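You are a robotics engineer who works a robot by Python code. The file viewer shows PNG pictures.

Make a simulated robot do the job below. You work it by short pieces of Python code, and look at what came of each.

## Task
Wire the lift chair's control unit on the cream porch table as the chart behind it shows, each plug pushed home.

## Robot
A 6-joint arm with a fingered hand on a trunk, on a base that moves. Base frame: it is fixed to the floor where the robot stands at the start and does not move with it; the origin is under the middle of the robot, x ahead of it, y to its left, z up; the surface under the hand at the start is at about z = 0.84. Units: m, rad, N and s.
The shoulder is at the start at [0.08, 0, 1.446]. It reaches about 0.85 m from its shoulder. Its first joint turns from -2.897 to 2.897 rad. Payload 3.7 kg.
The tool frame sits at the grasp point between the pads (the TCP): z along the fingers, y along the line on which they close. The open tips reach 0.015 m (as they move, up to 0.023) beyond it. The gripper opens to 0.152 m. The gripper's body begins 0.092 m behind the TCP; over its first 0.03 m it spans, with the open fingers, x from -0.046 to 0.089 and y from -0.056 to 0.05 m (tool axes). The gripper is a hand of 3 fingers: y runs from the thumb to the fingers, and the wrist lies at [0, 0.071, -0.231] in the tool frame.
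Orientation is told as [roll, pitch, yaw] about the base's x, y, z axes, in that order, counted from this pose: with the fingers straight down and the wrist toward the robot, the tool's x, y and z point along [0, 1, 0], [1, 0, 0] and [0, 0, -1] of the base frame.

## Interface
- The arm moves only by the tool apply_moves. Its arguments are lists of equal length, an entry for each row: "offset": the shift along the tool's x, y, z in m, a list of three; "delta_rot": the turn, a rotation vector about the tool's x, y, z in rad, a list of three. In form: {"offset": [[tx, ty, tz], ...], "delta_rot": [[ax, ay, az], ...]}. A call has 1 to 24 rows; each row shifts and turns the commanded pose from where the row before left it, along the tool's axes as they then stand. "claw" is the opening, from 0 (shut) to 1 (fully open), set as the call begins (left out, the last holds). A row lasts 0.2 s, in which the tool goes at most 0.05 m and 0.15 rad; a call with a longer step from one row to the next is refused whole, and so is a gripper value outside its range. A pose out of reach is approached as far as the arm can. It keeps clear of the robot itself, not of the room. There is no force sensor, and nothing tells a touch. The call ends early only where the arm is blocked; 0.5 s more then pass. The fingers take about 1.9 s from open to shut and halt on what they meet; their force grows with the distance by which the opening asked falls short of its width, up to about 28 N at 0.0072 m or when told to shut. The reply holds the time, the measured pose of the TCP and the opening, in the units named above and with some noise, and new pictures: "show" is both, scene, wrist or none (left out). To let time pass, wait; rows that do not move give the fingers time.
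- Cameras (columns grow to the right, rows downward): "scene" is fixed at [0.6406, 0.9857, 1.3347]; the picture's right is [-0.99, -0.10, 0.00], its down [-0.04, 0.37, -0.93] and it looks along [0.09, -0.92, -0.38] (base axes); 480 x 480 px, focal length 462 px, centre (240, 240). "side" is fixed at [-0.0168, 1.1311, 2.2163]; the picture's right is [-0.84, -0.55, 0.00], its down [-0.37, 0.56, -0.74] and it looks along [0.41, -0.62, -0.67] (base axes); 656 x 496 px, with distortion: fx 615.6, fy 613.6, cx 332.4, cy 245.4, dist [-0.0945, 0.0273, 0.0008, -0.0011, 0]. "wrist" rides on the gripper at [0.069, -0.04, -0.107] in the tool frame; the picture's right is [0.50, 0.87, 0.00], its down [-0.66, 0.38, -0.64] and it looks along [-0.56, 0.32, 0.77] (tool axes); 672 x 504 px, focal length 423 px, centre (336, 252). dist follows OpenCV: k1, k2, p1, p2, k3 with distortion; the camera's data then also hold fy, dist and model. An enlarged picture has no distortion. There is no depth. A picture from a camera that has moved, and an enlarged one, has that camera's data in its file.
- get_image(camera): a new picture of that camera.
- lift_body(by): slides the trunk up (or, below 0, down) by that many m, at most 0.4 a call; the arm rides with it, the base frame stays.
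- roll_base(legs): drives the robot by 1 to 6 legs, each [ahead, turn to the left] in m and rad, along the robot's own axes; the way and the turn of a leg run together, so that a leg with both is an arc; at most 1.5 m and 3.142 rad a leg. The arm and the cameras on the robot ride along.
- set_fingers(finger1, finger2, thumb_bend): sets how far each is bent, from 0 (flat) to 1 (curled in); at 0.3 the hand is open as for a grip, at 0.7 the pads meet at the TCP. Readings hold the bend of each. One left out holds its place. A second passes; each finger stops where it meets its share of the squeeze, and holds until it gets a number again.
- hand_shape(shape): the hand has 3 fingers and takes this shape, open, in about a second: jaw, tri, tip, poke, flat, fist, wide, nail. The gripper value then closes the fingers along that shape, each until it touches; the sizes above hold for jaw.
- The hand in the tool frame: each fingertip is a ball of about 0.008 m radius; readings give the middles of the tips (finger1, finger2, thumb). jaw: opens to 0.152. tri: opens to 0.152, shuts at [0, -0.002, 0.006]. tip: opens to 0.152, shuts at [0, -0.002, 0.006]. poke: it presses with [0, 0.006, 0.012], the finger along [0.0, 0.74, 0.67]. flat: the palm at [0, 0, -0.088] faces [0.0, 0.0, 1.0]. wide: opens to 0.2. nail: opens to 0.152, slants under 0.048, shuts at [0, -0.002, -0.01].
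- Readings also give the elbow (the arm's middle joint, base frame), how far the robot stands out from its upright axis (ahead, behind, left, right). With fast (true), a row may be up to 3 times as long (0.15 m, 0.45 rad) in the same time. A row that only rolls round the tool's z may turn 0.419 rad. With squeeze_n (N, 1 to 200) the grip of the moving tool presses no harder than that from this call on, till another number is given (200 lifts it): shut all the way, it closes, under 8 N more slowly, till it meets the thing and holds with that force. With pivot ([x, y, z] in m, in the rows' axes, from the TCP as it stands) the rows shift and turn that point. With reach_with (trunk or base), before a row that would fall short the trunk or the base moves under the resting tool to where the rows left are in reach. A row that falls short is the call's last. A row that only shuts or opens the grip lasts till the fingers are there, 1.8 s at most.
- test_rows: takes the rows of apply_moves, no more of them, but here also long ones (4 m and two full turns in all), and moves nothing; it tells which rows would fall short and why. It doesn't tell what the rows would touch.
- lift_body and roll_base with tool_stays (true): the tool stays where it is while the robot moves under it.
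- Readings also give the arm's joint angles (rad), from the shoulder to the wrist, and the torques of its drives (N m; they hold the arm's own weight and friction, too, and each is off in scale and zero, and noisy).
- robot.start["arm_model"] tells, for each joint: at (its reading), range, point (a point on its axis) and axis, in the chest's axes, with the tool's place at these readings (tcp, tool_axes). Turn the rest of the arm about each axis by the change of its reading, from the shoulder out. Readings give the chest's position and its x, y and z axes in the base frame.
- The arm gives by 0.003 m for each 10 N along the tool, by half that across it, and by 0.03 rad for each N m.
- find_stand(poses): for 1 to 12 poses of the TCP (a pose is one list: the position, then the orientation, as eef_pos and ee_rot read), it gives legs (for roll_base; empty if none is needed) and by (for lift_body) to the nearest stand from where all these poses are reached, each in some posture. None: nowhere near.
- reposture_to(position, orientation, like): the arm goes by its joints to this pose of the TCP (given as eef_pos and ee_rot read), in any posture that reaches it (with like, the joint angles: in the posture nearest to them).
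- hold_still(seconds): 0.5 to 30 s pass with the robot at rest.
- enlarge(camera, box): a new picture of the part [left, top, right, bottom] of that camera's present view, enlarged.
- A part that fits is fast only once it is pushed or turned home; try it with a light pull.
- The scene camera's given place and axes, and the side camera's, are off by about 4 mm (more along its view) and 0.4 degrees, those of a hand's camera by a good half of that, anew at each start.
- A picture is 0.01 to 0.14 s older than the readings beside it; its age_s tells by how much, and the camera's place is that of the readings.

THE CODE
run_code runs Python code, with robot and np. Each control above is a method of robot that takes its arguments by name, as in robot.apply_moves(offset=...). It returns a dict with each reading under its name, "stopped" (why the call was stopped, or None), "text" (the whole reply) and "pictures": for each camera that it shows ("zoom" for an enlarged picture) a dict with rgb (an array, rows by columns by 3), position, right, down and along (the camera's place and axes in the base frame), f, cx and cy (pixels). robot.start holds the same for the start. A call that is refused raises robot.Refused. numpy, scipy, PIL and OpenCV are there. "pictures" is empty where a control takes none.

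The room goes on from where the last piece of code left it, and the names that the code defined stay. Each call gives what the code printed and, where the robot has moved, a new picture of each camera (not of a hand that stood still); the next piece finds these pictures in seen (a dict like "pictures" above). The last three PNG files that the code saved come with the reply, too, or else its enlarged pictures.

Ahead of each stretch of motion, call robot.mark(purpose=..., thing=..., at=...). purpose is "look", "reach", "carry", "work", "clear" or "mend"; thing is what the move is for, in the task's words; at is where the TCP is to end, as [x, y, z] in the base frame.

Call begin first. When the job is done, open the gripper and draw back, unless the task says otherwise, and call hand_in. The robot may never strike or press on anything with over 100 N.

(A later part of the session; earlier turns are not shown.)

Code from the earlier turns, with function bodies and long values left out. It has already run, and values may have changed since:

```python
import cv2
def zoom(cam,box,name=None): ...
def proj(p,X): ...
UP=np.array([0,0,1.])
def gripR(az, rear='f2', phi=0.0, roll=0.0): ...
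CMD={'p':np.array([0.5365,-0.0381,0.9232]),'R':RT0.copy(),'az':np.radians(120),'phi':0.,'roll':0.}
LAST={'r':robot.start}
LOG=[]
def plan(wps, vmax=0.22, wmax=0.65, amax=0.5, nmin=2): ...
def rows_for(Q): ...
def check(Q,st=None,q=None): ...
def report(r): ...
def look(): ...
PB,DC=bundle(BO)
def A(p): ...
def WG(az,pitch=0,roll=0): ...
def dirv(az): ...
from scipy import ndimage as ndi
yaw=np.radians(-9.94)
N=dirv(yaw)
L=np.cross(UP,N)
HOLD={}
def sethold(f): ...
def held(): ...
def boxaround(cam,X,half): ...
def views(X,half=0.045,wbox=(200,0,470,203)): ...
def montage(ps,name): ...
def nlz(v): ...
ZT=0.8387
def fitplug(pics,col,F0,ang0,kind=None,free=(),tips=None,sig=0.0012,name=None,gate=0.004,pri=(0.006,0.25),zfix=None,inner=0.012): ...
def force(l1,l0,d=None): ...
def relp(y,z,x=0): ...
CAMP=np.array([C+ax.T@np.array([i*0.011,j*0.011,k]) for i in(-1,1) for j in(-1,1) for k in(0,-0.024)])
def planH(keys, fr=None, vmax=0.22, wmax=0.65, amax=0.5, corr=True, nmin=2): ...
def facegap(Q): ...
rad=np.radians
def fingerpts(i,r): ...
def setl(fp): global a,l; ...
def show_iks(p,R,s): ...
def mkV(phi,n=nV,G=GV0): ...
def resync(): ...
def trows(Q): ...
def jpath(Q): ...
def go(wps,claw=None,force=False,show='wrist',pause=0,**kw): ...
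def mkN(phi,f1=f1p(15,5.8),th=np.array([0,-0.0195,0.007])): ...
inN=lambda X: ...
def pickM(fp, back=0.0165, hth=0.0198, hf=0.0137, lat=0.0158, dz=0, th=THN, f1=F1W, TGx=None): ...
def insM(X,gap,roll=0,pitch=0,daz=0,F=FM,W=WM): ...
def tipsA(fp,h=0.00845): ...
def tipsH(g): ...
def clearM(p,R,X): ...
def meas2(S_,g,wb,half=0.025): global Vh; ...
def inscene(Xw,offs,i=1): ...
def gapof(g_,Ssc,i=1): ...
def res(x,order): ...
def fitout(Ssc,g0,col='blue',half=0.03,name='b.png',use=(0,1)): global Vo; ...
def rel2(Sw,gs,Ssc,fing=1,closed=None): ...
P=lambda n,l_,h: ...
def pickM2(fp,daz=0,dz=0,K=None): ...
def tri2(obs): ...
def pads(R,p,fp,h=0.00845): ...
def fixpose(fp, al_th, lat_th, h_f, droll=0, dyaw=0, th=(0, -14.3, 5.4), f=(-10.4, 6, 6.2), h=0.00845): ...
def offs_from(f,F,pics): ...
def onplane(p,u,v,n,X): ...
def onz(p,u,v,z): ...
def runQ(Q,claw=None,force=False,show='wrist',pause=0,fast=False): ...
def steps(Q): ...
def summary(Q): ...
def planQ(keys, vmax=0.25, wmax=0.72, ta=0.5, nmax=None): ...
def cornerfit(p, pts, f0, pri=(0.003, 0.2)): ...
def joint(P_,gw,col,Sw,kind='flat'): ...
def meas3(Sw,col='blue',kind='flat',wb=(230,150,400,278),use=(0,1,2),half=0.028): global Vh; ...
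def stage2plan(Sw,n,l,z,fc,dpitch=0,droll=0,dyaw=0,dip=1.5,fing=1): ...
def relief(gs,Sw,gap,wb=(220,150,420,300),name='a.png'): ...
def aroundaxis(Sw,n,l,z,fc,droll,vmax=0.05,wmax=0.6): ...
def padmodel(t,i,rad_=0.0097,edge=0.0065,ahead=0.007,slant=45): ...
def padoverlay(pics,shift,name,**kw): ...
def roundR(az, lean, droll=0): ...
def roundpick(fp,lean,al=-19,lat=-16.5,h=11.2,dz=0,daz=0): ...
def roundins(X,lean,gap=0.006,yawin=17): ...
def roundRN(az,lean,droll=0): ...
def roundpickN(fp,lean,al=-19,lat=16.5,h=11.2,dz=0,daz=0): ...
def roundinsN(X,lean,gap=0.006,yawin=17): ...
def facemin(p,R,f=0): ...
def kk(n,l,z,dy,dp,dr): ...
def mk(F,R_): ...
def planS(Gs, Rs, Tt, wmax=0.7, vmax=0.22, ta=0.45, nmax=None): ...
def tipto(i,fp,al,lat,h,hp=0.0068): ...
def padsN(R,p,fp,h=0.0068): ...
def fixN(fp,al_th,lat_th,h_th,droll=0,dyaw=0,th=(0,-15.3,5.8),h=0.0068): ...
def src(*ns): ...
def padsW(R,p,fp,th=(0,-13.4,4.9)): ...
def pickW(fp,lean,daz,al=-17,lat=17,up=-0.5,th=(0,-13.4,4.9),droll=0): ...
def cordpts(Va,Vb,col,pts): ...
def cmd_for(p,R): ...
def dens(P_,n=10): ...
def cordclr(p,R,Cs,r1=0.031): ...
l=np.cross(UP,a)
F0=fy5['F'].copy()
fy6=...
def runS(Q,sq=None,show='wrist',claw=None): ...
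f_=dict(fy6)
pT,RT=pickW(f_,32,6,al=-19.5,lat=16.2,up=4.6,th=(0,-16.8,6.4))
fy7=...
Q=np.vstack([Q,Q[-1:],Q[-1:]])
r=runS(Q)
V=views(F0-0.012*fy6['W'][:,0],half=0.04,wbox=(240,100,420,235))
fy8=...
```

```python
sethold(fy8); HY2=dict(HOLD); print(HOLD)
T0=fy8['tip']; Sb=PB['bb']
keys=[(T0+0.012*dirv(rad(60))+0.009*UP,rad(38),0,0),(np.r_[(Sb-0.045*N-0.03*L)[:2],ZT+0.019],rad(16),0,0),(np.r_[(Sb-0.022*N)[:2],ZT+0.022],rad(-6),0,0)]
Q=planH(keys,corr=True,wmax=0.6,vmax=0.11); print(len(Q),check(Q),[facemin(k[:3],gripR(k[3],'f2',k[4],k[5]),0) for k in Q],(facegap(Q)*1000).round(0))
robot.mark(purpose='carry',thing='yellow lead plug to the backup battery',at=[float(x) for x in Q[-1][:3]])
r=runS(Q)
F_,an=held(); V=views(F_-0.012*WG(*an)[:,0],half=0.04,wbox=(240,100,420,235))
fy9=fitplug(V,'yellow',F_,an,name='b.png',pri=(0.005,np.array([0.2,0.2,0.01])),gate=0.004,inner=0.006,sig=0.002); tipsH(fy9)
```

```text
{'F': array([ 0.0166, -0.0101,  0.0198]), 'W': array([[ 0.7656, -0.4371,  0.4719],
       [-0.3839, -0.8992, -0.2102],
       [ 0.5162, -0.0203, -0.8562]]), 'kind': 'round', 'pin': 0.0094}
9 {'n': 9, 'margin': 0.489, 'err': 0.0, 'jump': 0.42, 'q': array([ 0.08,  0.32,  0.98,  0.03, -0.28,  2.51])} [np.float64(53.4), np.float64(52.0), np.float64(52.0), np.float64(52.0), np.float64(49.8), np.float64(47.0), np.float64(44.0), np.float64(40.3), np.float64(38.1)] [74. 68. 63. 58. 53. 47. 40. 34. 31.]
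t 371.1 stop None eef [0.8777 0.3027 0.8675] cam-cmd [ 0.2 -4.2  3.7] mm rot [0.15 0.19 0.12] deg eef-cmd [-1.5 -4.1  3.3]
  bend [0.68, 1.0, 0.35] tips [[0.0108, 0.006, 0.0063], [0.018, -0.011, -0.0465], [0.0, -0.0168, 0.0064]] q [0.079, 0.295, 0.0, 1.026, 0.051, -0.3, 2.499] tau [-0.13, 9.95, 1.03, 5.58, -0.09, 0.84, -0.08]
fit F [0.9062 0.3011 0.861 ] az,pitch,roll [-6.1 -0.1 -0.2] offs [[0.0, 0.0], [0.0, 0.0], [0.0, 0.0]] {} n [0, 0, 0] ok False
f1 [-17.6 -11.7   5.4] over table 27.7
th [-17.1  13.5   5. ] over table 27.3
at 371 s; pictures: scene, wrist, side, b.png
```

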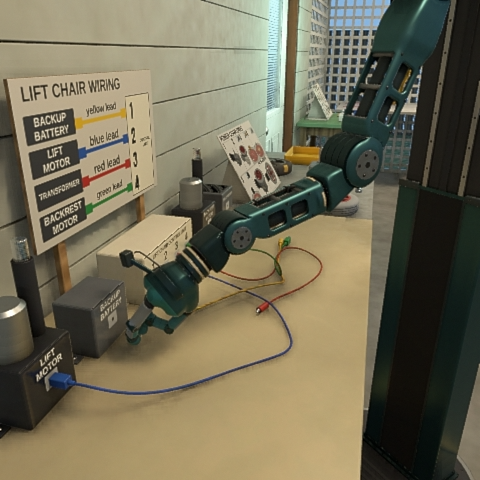

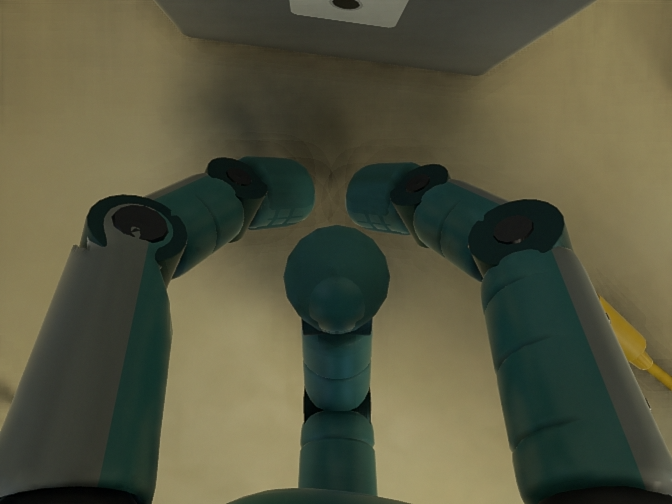

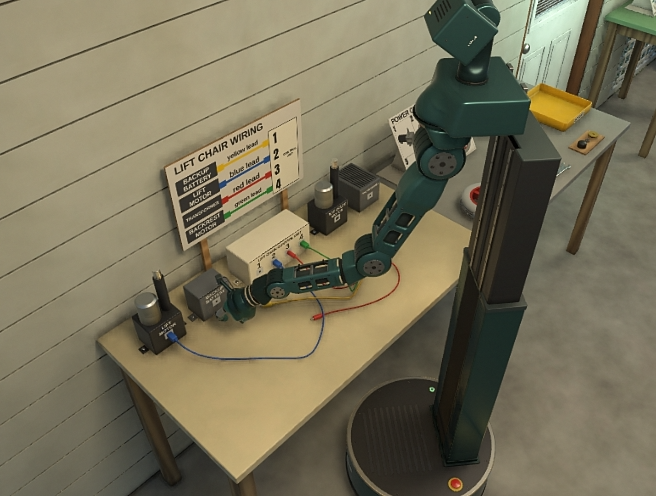

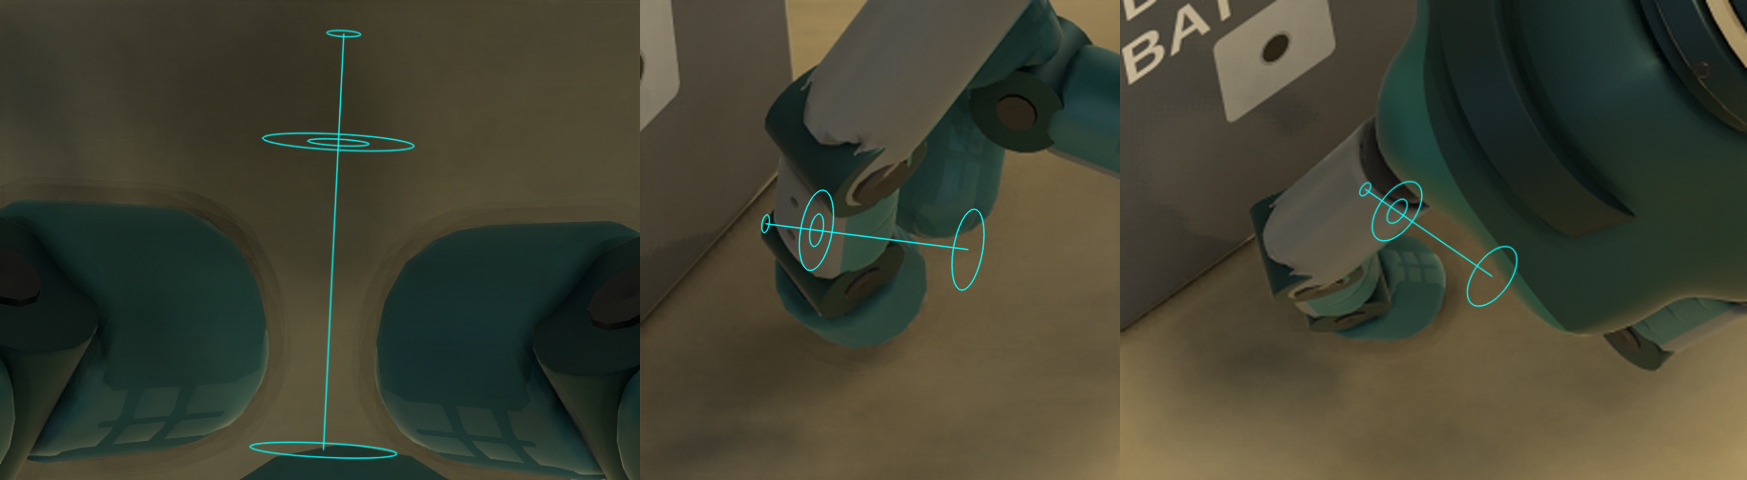

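```python
p1=zoom('scene',(250,228,330,308),'a.png')
p2=zoom('side',(310,235,420,318),'b.png')
p3=zoom('wrist',(500,250,672,420),'c.png')
```

```text
at 371 s; pictures: a.png, b.png, c.png
```

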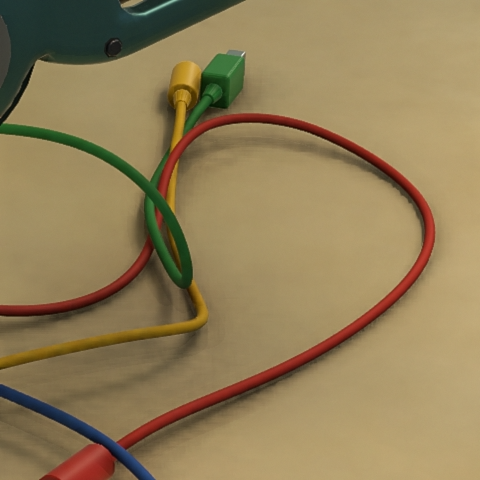

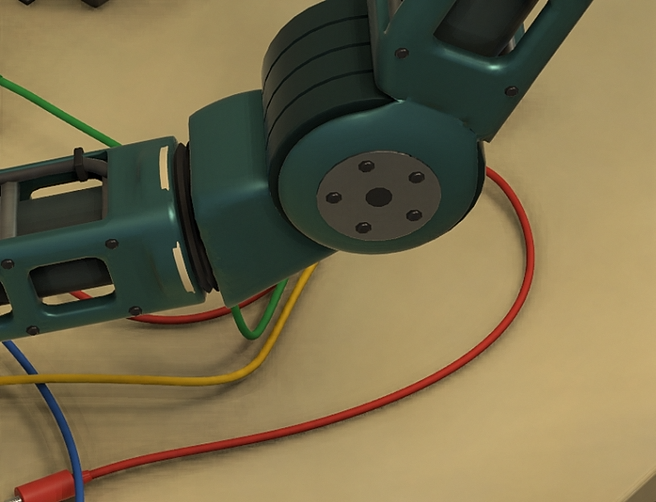

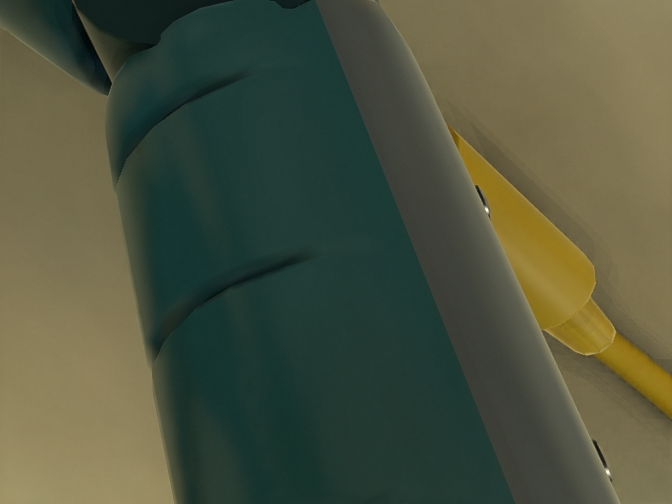

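```python
Xr=onz(p3,595,342,ZT+0.0068); print('relief end',Xr,'before',fy8['F']-0.0385*fy8['W'][:,0])
look()
Vs=[zoom('wrist',(296,0,396,75)),zoom('scene',boxaround('scene',Sb,0.025)),zoom('side',boxaround('side',Sb,0.025))]
montage(Vs,'a.png')
Vb=views(Xr,half=0.06); montage(Vb[1:],'b.png')
```

```text
relief end [0.8131 0.1797 0.8455] before [0.8147 0.1787 0.8447]
cam-cmd [ 0.2 -4.2  3.7] rot [0.15 0.19 0.12]
at 371 s; pictures: a.png, b.png
```

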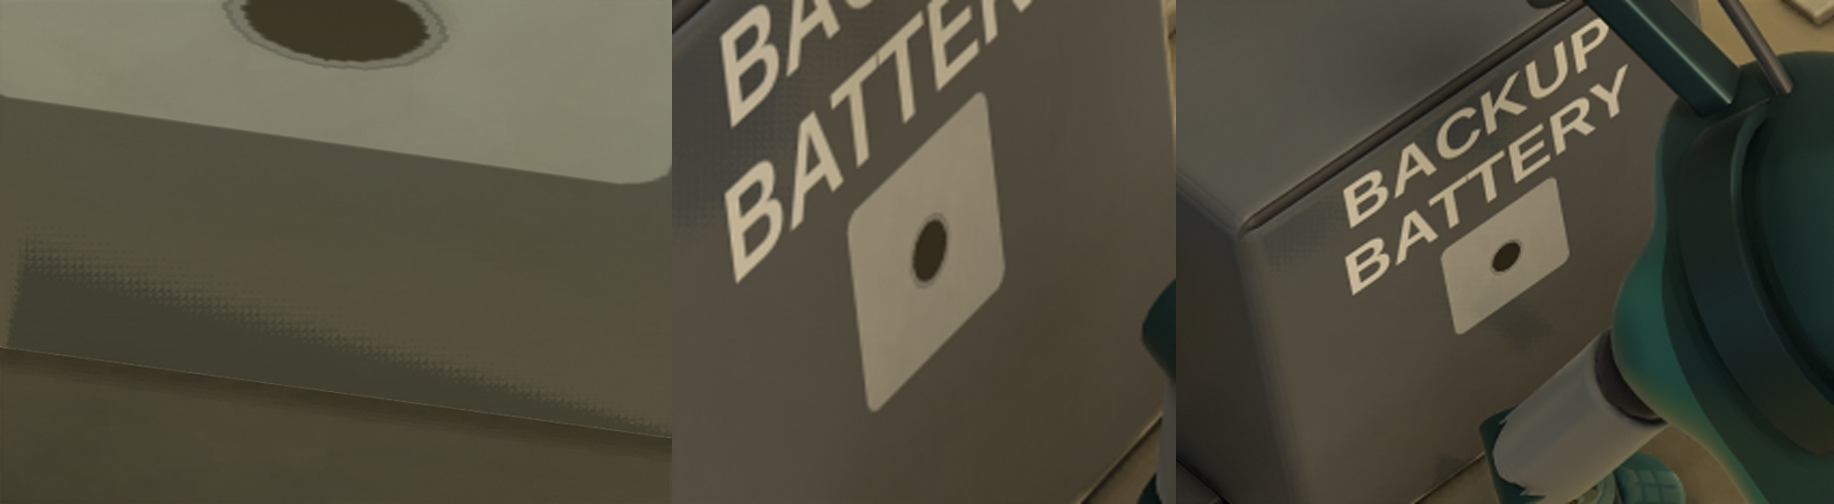

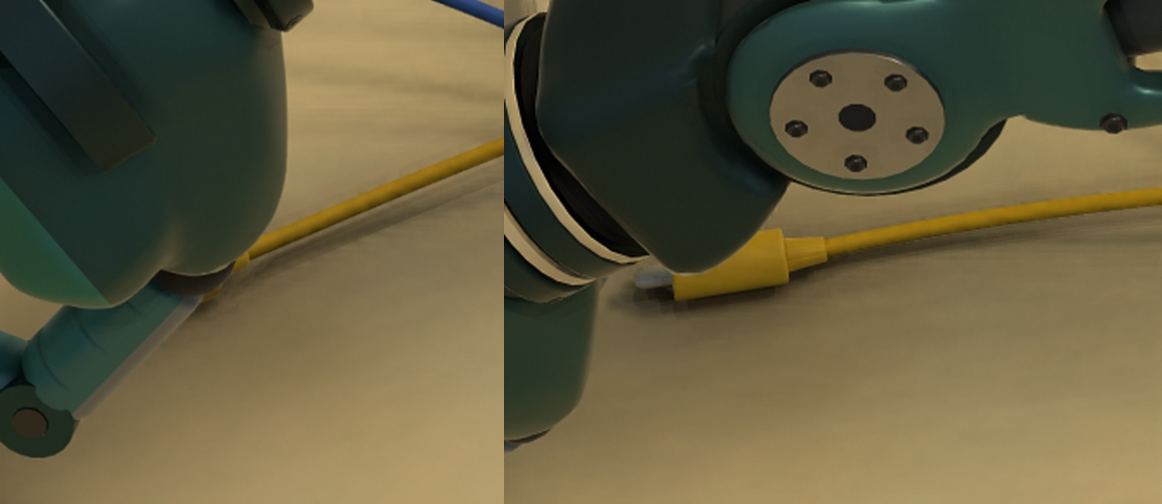

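```python
def blob(p,uv0,rad_px):
    im=cv2.GaussianBlur(p['rgb'].astype('f4').mean(2),(0,0),1.0); h,w=im.shape; vv,uu=np.mgrid[:h,:w]; near=(uu-uv0[0])**2+(vv-uv0[1])**2<rad_px**2
    lo=np.percentile(im[near],1); hi=np.percentile(im[near],75); m=(im<lo+0.3*(hi-lo))&near; lab,n=ndi.label(m); best=None
    for i in range(1,n+1):
        k=lab==i; c=np.array([uu[k].mean()+.5,vv[k].mean()+.5]); sc=np.linalg.norm(c-uv0)/rad_px-0.3*np.log(k.sum())
        if k.sum()>40 and (best is None or sc<best[0]): best=(sc,c,k.sum())
    return best[1],best[2]
HR={}
for i,nm in ((1,'scene'),(2,'side')):
    c,n=blob(Vs[i],np.array(proj(A(Vs[i]),Sb)),55 if i==1 else 35); print(nm,c,n,proj(A(Vs[i]),Sb)); HR[('bb',nm)]=(Vs[i],c[0],c[1])
print(tri2([HR[('bb','scene')],HR[('bb','side')]]),onplane(Vs[0],336,8,N,Sb))
f_=dict(fy8); f_['ang']=np.array([fy8['ang'][0],0,0]); f_['W']=WG(*f_['ang']); f_['F']=fy8['F']+[-0.001,0.0005,0]
THN=(0,-16.8,6.4); pT,RT=pickW(f_,29,6,al=-19.5,lat=17,up=5,th=THN); cT=cmd_for(pT,RT)
robot.mark(purpose='mend',thing='yellow lead plug left on the table',at=[float(x) for x in pT])
Q=plan([(0.5*(CMD['p']+cT[0])+0.022*UP-0.01*N,)+tuple(0.4*np.array([CMD['az'],CMD['phi'],CMD['roll']])+0.6*np.array(cT[1:])),(cT[0]+0.021*UP,)+tuple(cT[1:])],vmax=0.15,wmax=0.65); print(check(Q))
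r=runS(Q)
```

```text
scene [245.6561 238.9061] 1288 [245.5285 238.7725]
side [329.4096 255.8654] 509 [329.8007 255.0779]
[0.9372 0.2974 0.888 ] [ 1.8612  0.063  -1.4895]
{'n': 8, 'margin': 0.65, 'err': 0.0, 'jump': 0.39, 'q': array([ 0.66,  0.15,  1.26,  1.03, -1.36,  0.96])}
t 373.2 stop None eef [0.8168 0.1888 0.8731] cam-cmd [ 0.7 -2.2  4.4] mm rot [ 0.4  -0.02  0.08] deg eef-cmd [-2.2 -2.2  3.1]
  bend [0.68, 1.0, 0.35] tips [[0.0108, 0.006, 0.0063], [0.018, -0.011, -0.0465], [0.0, -0.0168, 0.0064]] q [0.668, 0.136, 0.0, 1.29, 1.03, -1.374, 0.969] tau [-0.32, 7.13, 1.26, 5.21, 0.7, 0.06, -0.03]
at 373 s; pictures: scene, wrist, side
```

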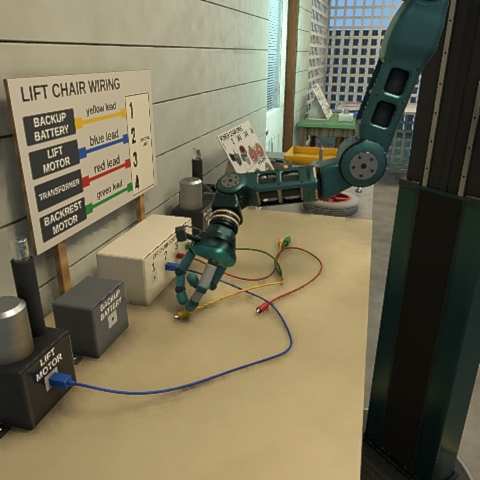

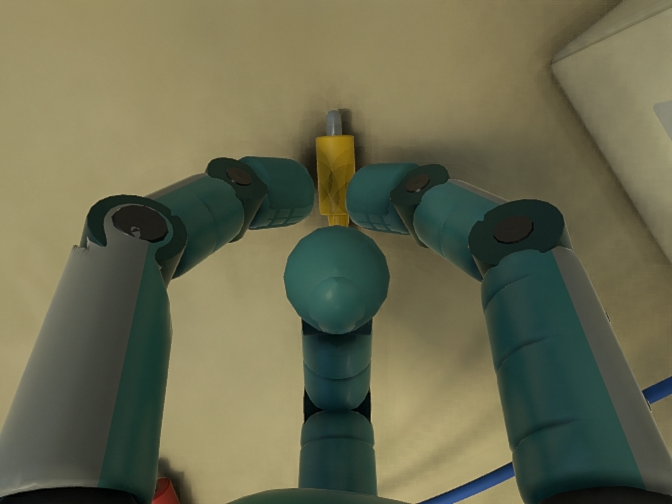

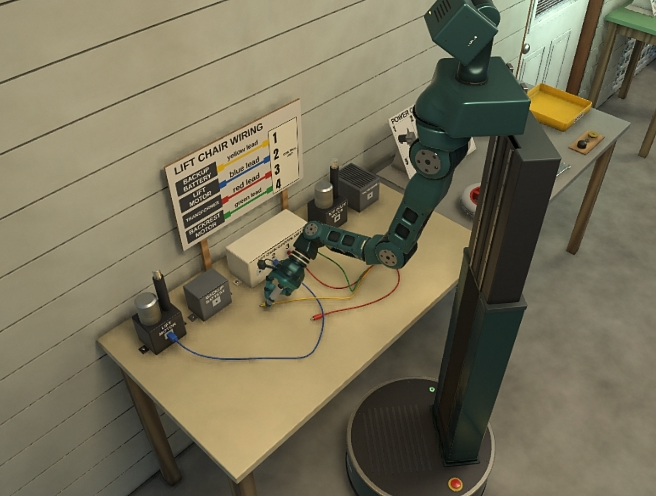

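```python
r=robot.set_fingers(finger1=0.605); report(r); look()
V=views(fy8['F']-0.012*fy8['W'][:,0],half=0.04,wbox=(240,100,420,235))
fy7=fitplug(V,'yellow',fy8['F'],fy8['ang'],name='a.png',pri=(0.005,np.array([0.2,0.05,0.01])),gate=0.004,inner=0.006,sig=0.002); tipsH(fy7); print(fy7['F'][2]-ZT)
f_=dict(fy7); f_['ang']=np.array([fy7['ang'][0],0,0]); f_['W']=WG(*f_['ang'])
pT,RT=pickW(f_,29,6,al=-20,lat=16.5,up=4.5,th=THN,droll=-1); padsW(RT,pT,f_,th=THN)
Q=plan([cmd_for(pT,RT)],vmax=0.04,wmax=0.4); r=runS(Q,sq=200); force(LOG[-1],LOG[-2]); look()
V=views(fy8['F']-0.012*fy8['W'][:,0],half=0.04,wbox=(240,100,420,235))
fy7=fitplug(V,'yellow',fy7['F'],fy7['ang'],name='b.png',pri=(0.005,np.array([0.2,0.05,0.01])),gate=0.004,inner=0.006,sig=0.002); tipsH(fy7); print(fy7['F'][2]-ZT); padsW(LAST['R'],LAST['p'],fy7,th=THN)
```

```text
t 374.5 stop None eef [0.8169 0.1888 0.8731] eef-cmd [-2.1 -2.2  3.1]
  bend [0.63, 1.0, 0.35] tips [[0.0196, 0.0115, 0.0069], [0.018, -0.011, -0.0465], [0.0, -0.0168, 0.0064]] q [0.668, 0.136, 0.0, 1.29, 1.03, -1.37, 0.97] tau [-0.28, 8.11, 1.28, 4.9, 0.64, -0.02, -0.05]
cam-cmd [ 0.8 -2.3  4.3] rot [ 0.37  0.01 -0.02]
fit F [0.8414 0.2083 0.8462] az,pitch,roll [45.4 -0.3  0. ] offs [[-0.0, -0.0], [0.2, -1.0], [-0.3, -0.5]] {} n [137, 190, 146] ok True
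f1 [-17.  -18.7  28.3] over table 35.9
th [-18.1  15.6  25.9] over table 33.6
0.0075499532145725246
th now [-20.   16.5   4.5]
th shut [-19.4  17.3   4.2]
f1 r27 [-14.2 -21.    9.5]
f1 r20 [-17.5 -15.2   7.4]
f1 r11 [-21.7  -7.7   4.7]
t 375.8 stop None eef [0.817  0.1866 0.8517] cam-cmd [ 1.2 -4.   5.1] mm rot [ 0.3  -0.1   0.19] deg eef-cmd [-1.4 -3.8  2.9]
  bend [0.6, 1.0, 0.35] tips [[0.0225, 0.0131, 0.0061], [0.018, -0.011, -0.0465], [0.0, -0.0168, 0.0064]] q [0.677, 0.188, 0.0, 1.143, 1.018, -1.393, 0.827] tau [0.22, 7.27, 1.11, 3.16, 0.25, -0.37, 0.15]
dtau [ 0.5  -0.84 -1.74 -0.39 -0.35  0.2 ] per N along n [ 0.217  0.605  0.281  0.006  0.235 -0.071] F(n,l,z) [-1.5 -0.9 -1.7] n only -1.9
cam-cmd [ 1.2 -4.   5.1] rot [ 0.3  -0.1   0.19]
fit F [0.842  0.2073 0.8461] az,pitch,roll [46.1  1.1  0. ] offs [[-0.0, -0.0], [-0.3, -1.2], [-0.5, -1.0]] {} n [133, 152, 258] ok True
f1 [-15.5 -20.4  10.6] over table 17.7
th [-20.5  16.4   5.8] over table 12.9
0.007406685325474172
th now [-20.5  16.4   5.8]
th shut [-19.9  17.2   5.6]
f1 r27 [-14.9 -21.2  10.8]
f1 r20 [-18.2 -15.3   8.8]
f1 r11 [-22.4  -7.8   6.1]
at 376 s; pictures: scene, wrist, side, a.png, b.png
```

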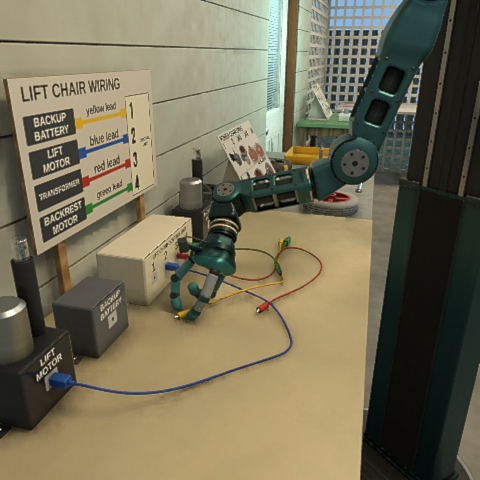

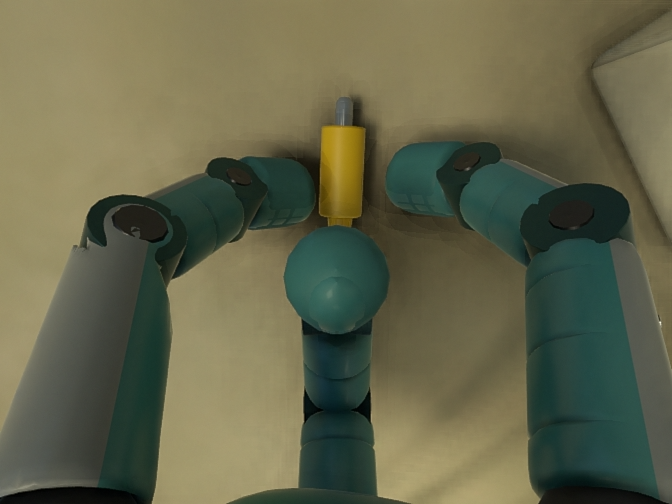

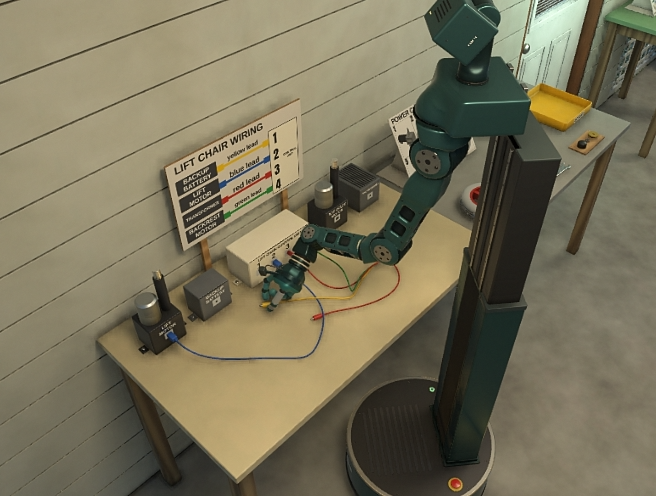

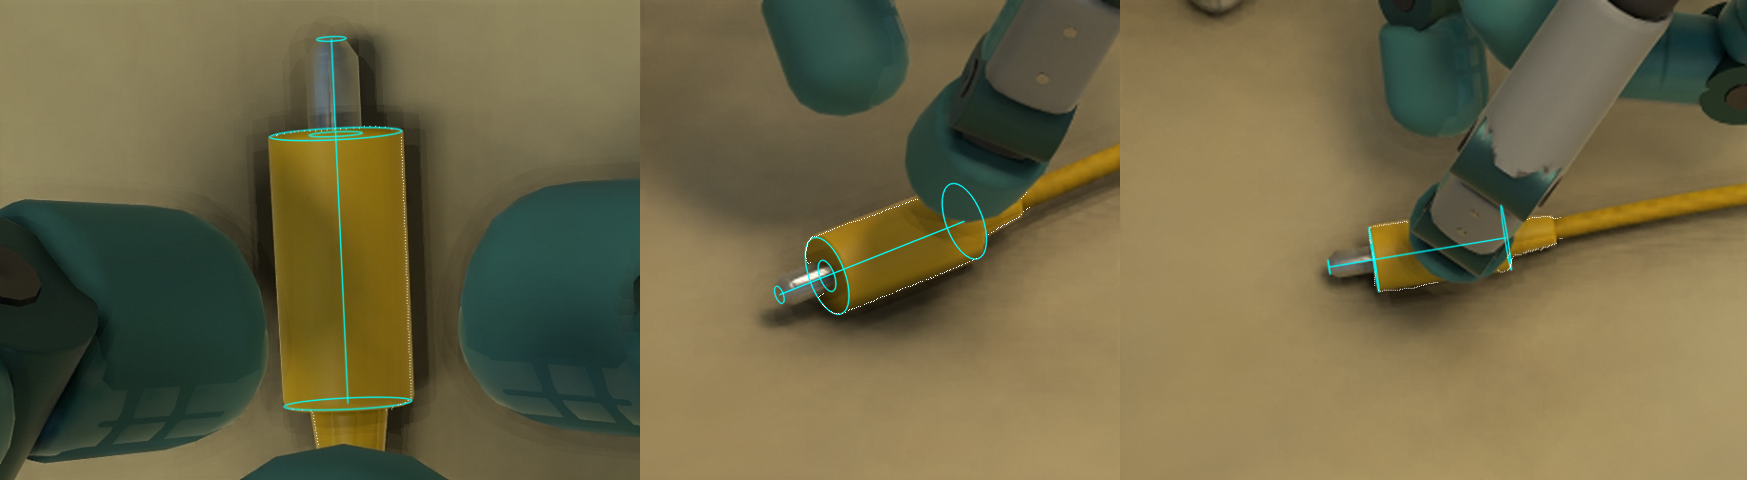

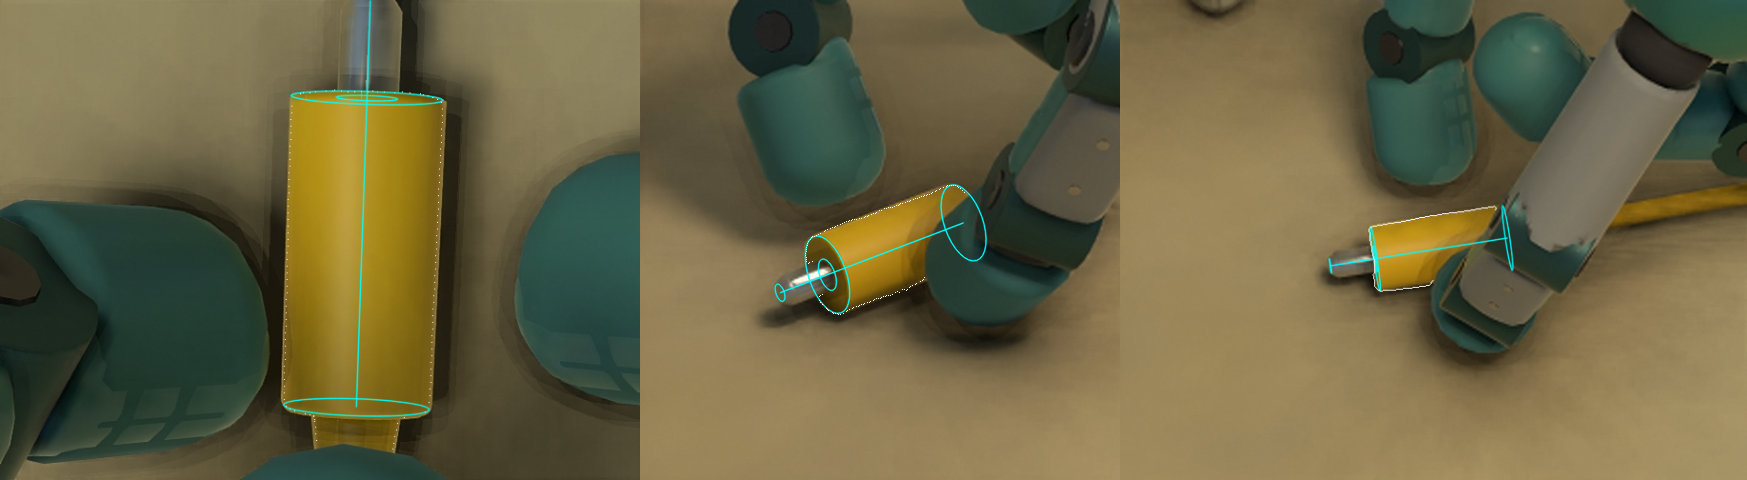

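```python
setl(fy7); r=go([relp(-0.6,-1.5,2.0)],vmax=0.04); force(LOG[-1],LOG[-3])
r=robot.set_fingers(finger1=0.72); report(r); look(); force(LOG[-1],LOG[-4])
V=views(fy7['F']-0.012*fy7['W'][:,0],half=0.04,wbox=(240,90,420,225))
fy8=fitplug(V,'yellow',fy7['F']+0.004*l,fy7['ang'],name='b.png',pri=(0.005,np.array([0.2,0.2,0.01])),gate=0.004,inner=0.006,sig=0.002); tipsH(fy8); print(fy8['F'][2]-ZT)
```

```text
t 376.3 stop None eef [0.818  0.1878 0.8514] cam-cmd [-1.6 -3.9  5.3] mm rot [0.35 0.12 0.19] deg eef-cmd [-2.3 -3.6  4.1]
  bend [0.6, 1.0, 0.36] tips [[0.0225, 0.0131, 0.0061], [0.018, -0.011, -0.0465], [0.0002, -0.017, 0.0053]] q [0.677, 0.197, 0.0, 1.126, 1.021, -1.393, 0.824] tau [-0.12, 8.12, 1.14, 2.99, 0.04, 0.37, 0.02]
dtau [ 0.16  0.01 -1.91 -0.6   0.39  0.07] per N along n [ 0.218  0.606  0.283  0.008  0.235 -0.072] F(n,l,z) [ 2.2  1.6 -6.3] n only 0.6
t 377.6 stop None eef [0.8215 0.1881 0.8524] eef-cmd [ 1.2 -3.3  5.1]
  bend [0.71, 1.0, 0.35] tips [[0.0047, 0.0028, 0.004], [0.018, -0.011, -0.0465], [0.0001, -0.021, 0.0078]] q [0.674, 0.201, 0.0, 1.126, 1.019, -1.386, 0.822] tau [-2.04, 4.91, 1.07, 2.26, 0.18, -0.52, 0.43]
cam-cmd [ 2.6 -3.3  6. ] rot [ 0.25 -0.38  0.06]
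dtau [-1.76 -3.2  -2.64 -0.46 -0.5   0.48] per N along n [ 0.218  0.604  0.281  0.006  0.235 -0.071] F(n,l,z) [-1.6  3.3 -7.5] n only -3.7
fit F [0.8407 0.2075 0.847 ] az,pitch,roll [28.5  2.2  0. ] offs [[-0.0, -0.0], [0.1, -1.1], [0.4, -0.1]] {} n [166, 172, 193] ok True
f1 [-19.1 -11.7   5.2] over table 12.8
th [-18.4  12.8   4.2] over table 11.8
0.008329885243265611
at 378 s; pictures: scene, wrist, side, b.png
```

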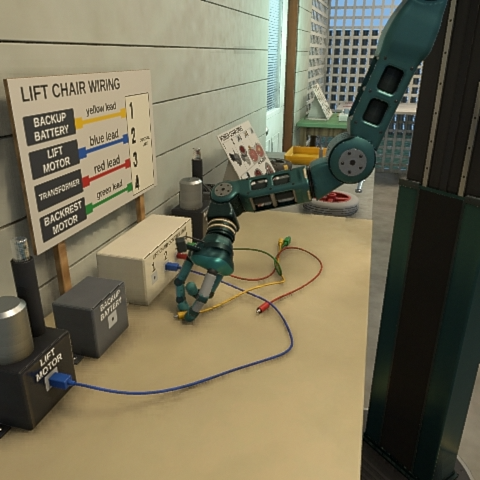

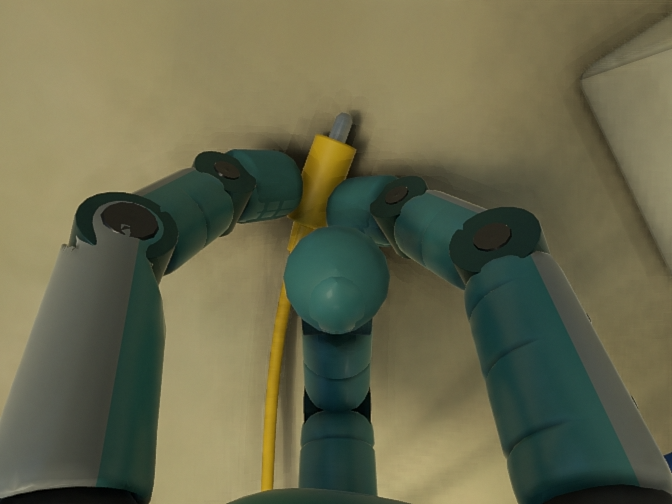

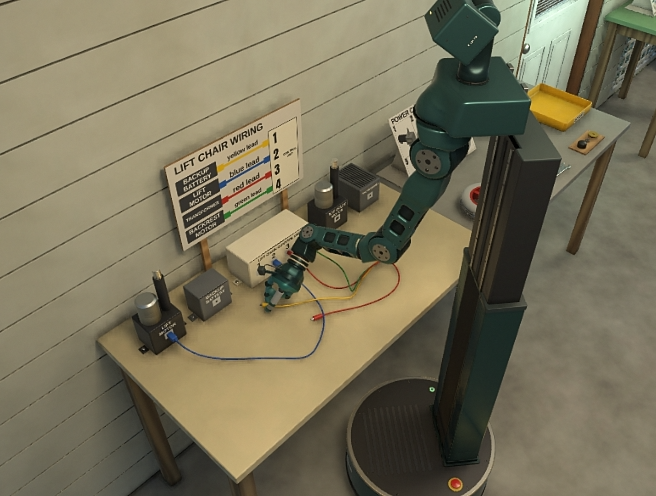

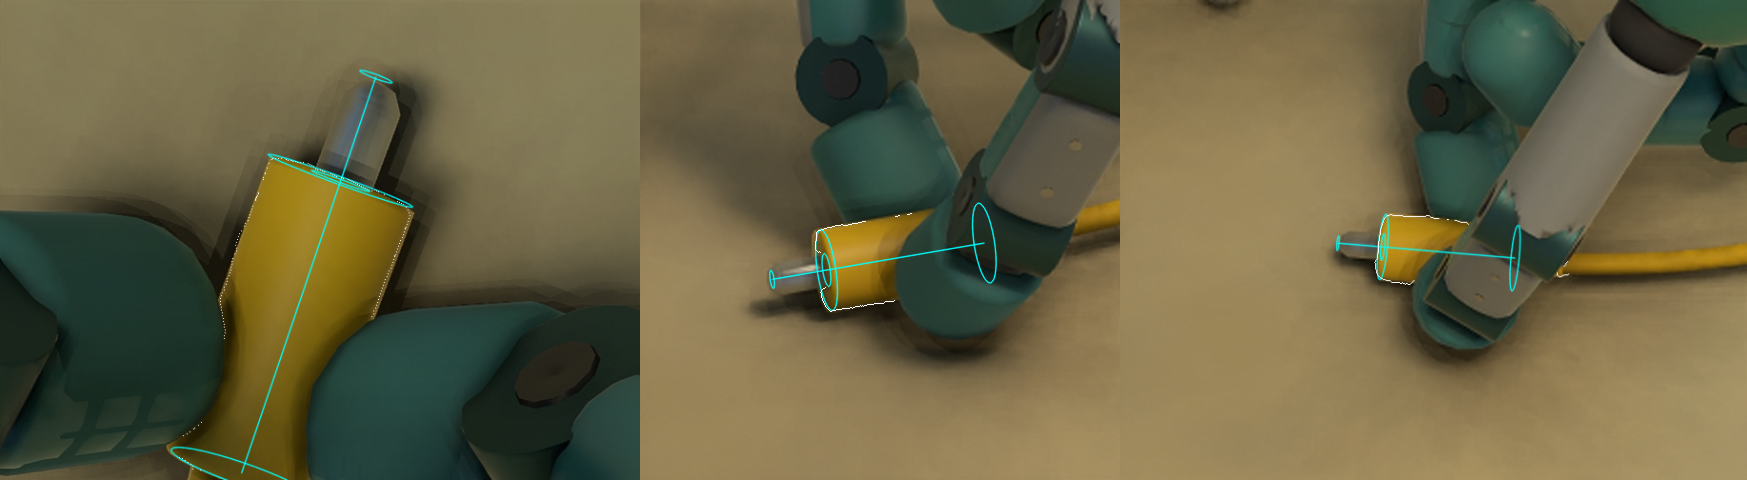

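```python
sethold(fy8); HY3=dict(HOLD); print(HOLD)
T0=fy8['tip']; dc=np.array([0.0024,0.0009,0.0023])
keys=[(T0+0.010*dirv(rad(60))+0.011*UP,rad(27),rad(1),0),(np.r_[(Sb-0.036*N-0.035*L)[:2],ZT+0.028],rad(6),rad(-1),0),(Sb-0.010*N-0.002*L+0.001*UP+dc,yaw-rad(5),rad(-2),0)]
Q=planH(keys,corr=True,wmax=0.55,vmax=0.11); print(len(Q),check(Q),[float(facemin(k[:3],gripR(k[3],'f2',k[4],k[5]),0)) for k in Q],(facegap(Q)*1000).round(0))
k=Q[-1]; Rk=gripR(k[3],'f2',k[4],k[5]); cp=k[:3]+CAMP@Rk.T; print('camera: n',((cp-Sb)@N).max().round(3),'z',cp[:,2].min().round(3))
bs=boxaround('scene',Sb-0.014*N,0.025); bd=boxaround('side',Sb-0.014*N,0.025)
robot.mark(purpose='carry',thing='yellow lead plug to the backup battery',at=[float(x) for x in Q[-1][:3]])
r=runS(Q)
Vh=[zoom('wrist',(230,50,450,235)),zoom('scene',bs),zoom('side',bd)]
montage(Vh,'a.png')
```

```text
{'F': array([ 0.0171, -0.0101,  0.0184]), 'W': array([[ 0.8837, -0.196 ,  0.4251],
       [-0.1283, -0.9748, -0.1826],
       [ 0.4502,  0.1068, -0.8865]]), 'kind': 'round', 'pin': 0.0094}
9 {'n': 9, 'margin': 0.636, 'err': 0.0, 'jump': 0.23, 'q': array([ 0.19,  0.34,  1.12,  0.45, -0.58,  2.08])} [54.6, 49.4, 44.5, 39.9, 35.6, 31.6, 27.3, 22.5, 20.5] [76. 65. 54. 44. 33. 24. 14.  6.  2.]
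camera: n -0.002 z 1.021
t 379.9 stop None eef [0.8916 0.297  0.8974] cam-cmd [ 2.1 -4.   2.5] mm rot [ 0.23 -0.06 -0.  ] deg eef-cmd [-0.5 -4.8  3.8]
  bend [0.75, 1.0, 0.35] tips [[-0.0011, -0.0014, 0.0014], [0.018, -0.011, -0.0465], [-0.001, -0.0249, 0.0083]] q [0.188, 0.325, 0.0, 1.152, 0.452, -0.593, 2.084] tau [-0.46, 11.63, 0.85, 5.88, 0.04, 0.8, -0.09]
at 380 s; pictures: scene, wrist, side, a.png
```

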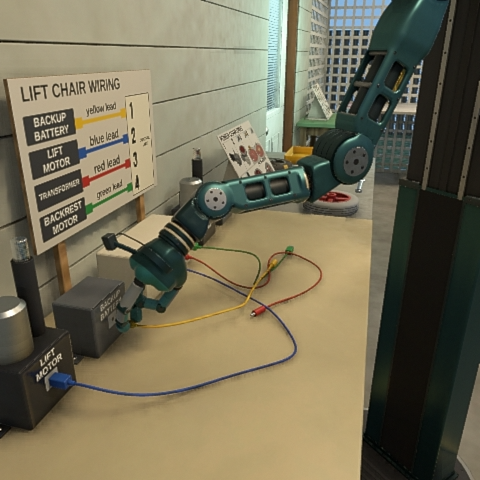

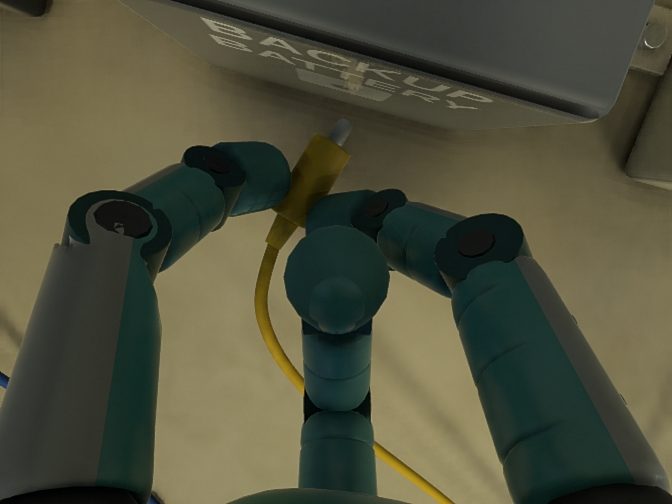

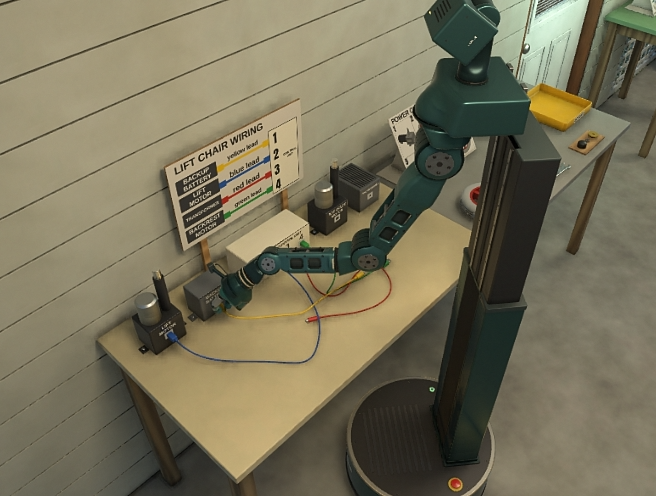

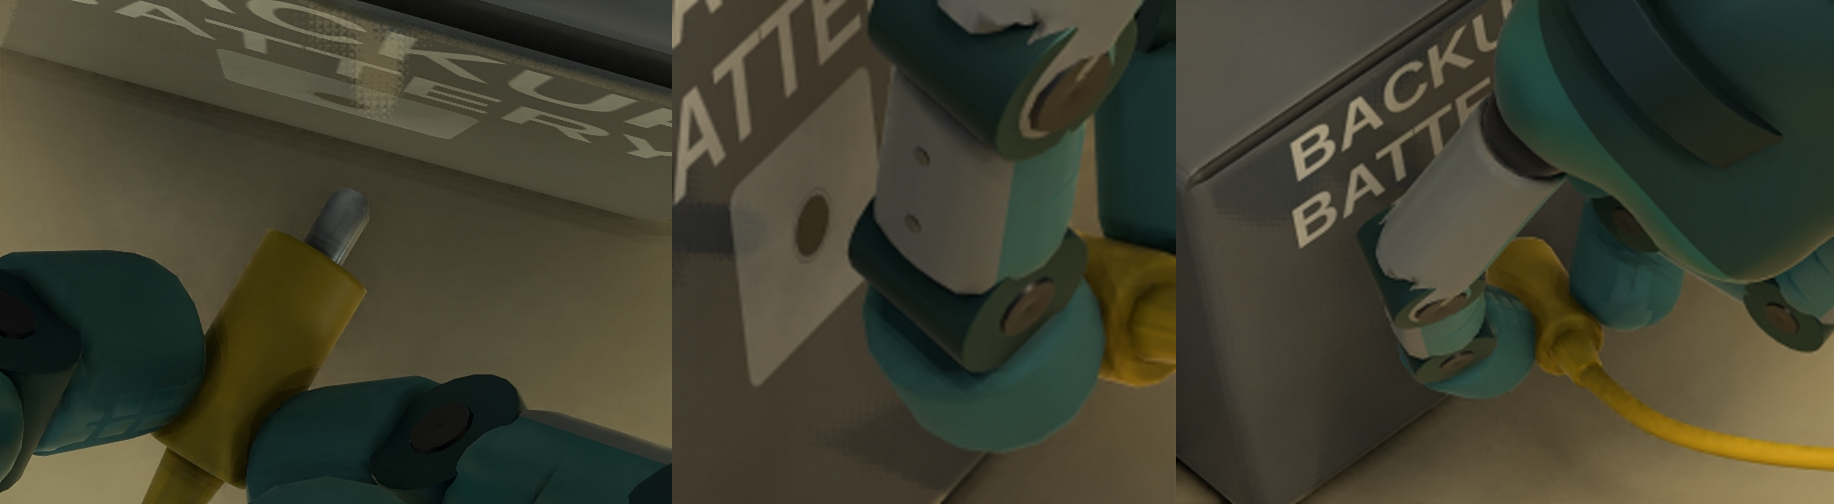

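```python
F_,an=held(); an0=an+np.radians([-12,2,0])
g=fitplug(Vh,'yellow',F_-0.002*UP,an0,name='b.png',pri=(0.005,np.array([0.2,0.2,0.01])),gate=0.004,inner=0.006,sig=0.002); tipsH(g)
print('tip-hole',nlz(g['tip']-Sb).round(1))
```

```text
fit F [0.9186 0.3    0.8856] az,pitch,roll [-27.3  -6.5  -0.1] offs [[0.0, -0.0], [0.6, -0.1], [0.2, 0.1]] {} n [142, 121, 204] ok True
f1 [-22.1 -11.4   6.6] over table 56.0
th [-20.9  12.9   4.7] over table 53.9
tip-hole [-10.   -3.3  -3.4]
at 380 s; pictures: b.png
```

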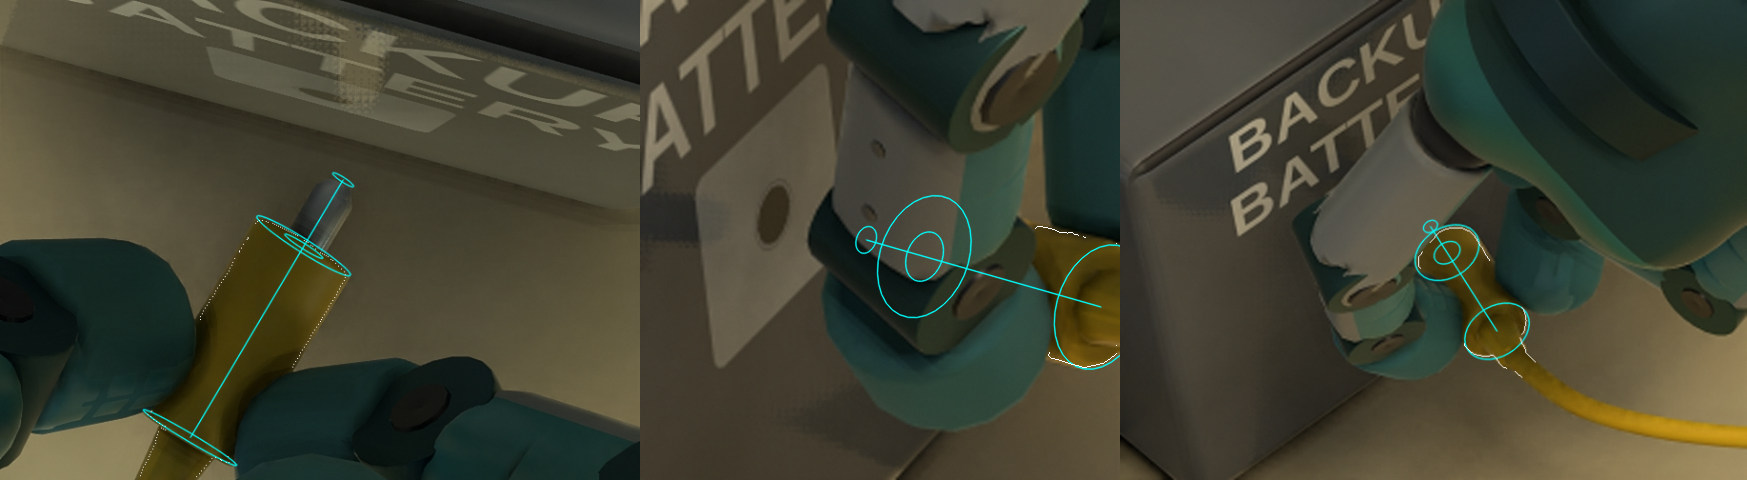

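```python
sethold(g)
Sw=Sb+np.array([0.0003,0,0])
Q=planH([(Sw-0.004*N+0.0005*UP,yaw-rad(2),rad(0),0)],corr=True,wmax=0.5,vmax=0.04)
def facem(p,R,r1,rt): return [round(float((((PB['s2']-(p+P1@R.T))@N).min()-0.0105)*1000),1) for P1 in (fingerpts(0,r1),fingerpts(2,rt))]
dp=LAST['p']-CMD['p']; k=Q[-1]; print(len(Q),check(Q),facem(k[:3]+dp,gripR(k[3],'f2',k[4],k[5]),-0.002,0.025))
r=runS(Q)
Vh=[zoom('wrist',(230,60,430,230)),zoom('scene',bs),zoom('side',bd)]
F_,an=held(); g=fitplug(Vh,'yellow',F_,an,name='b.png',pri=(0.003,np.array([0.1,0.1,0.01])),gate=0.003,inner=0.006,sig=0.002); tipsH(g); print('tip-hole',nlz(g['tip']-Sb).round(1))
montage(Vh,'a.png')
```

```text
4 {'n': 4, 'margin': 1.056, 'err': 0.0, 'jump': 0.17, 'q': array([ 0.27,  0.32,  1.11,  0.8 , -0.69,  1.5 ])} [14.6, 23.5]
t 381.5 stop None eef [0.8987 0.2926 0.896 ] cam-cmd [ 1.7 -3.8  3.5] mm rot [ 0.26  0.28 -0.06] deg eef-cmd [ 0.3 -2.9  2. ]
  bend [0.76, 1.0, 0.34] tips [[-0.0039, -0.0017, -0.001], [0.018, -0.011, -0.0465], [0.0003, -0.0266, 0.009]] q [0.269, 0.307, 0.0, 1.141, 0.787, -0.707, 1.525] tau [-0.08, 11.08, 0.98, 5.37, 0.31, 0.4, 0.01]
fit F [0.9221 0.2983 0.8881] az,pitch,roll [-21.4  -2.2  -0. ] offs [[-0.0, -0.0], [0.9, -0.4], [0.9, -0.0]] {} n [133, 210, 129] ok True
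f1 [-22.6 -13.3   7.8] over table 58.0
th [-20.8  13.7   5.5] over table 55.7
tip-hole [-5.9 -3.5 -0.2]
at 382 s; pictures: scene, wrist, side, b.png, a.png
```

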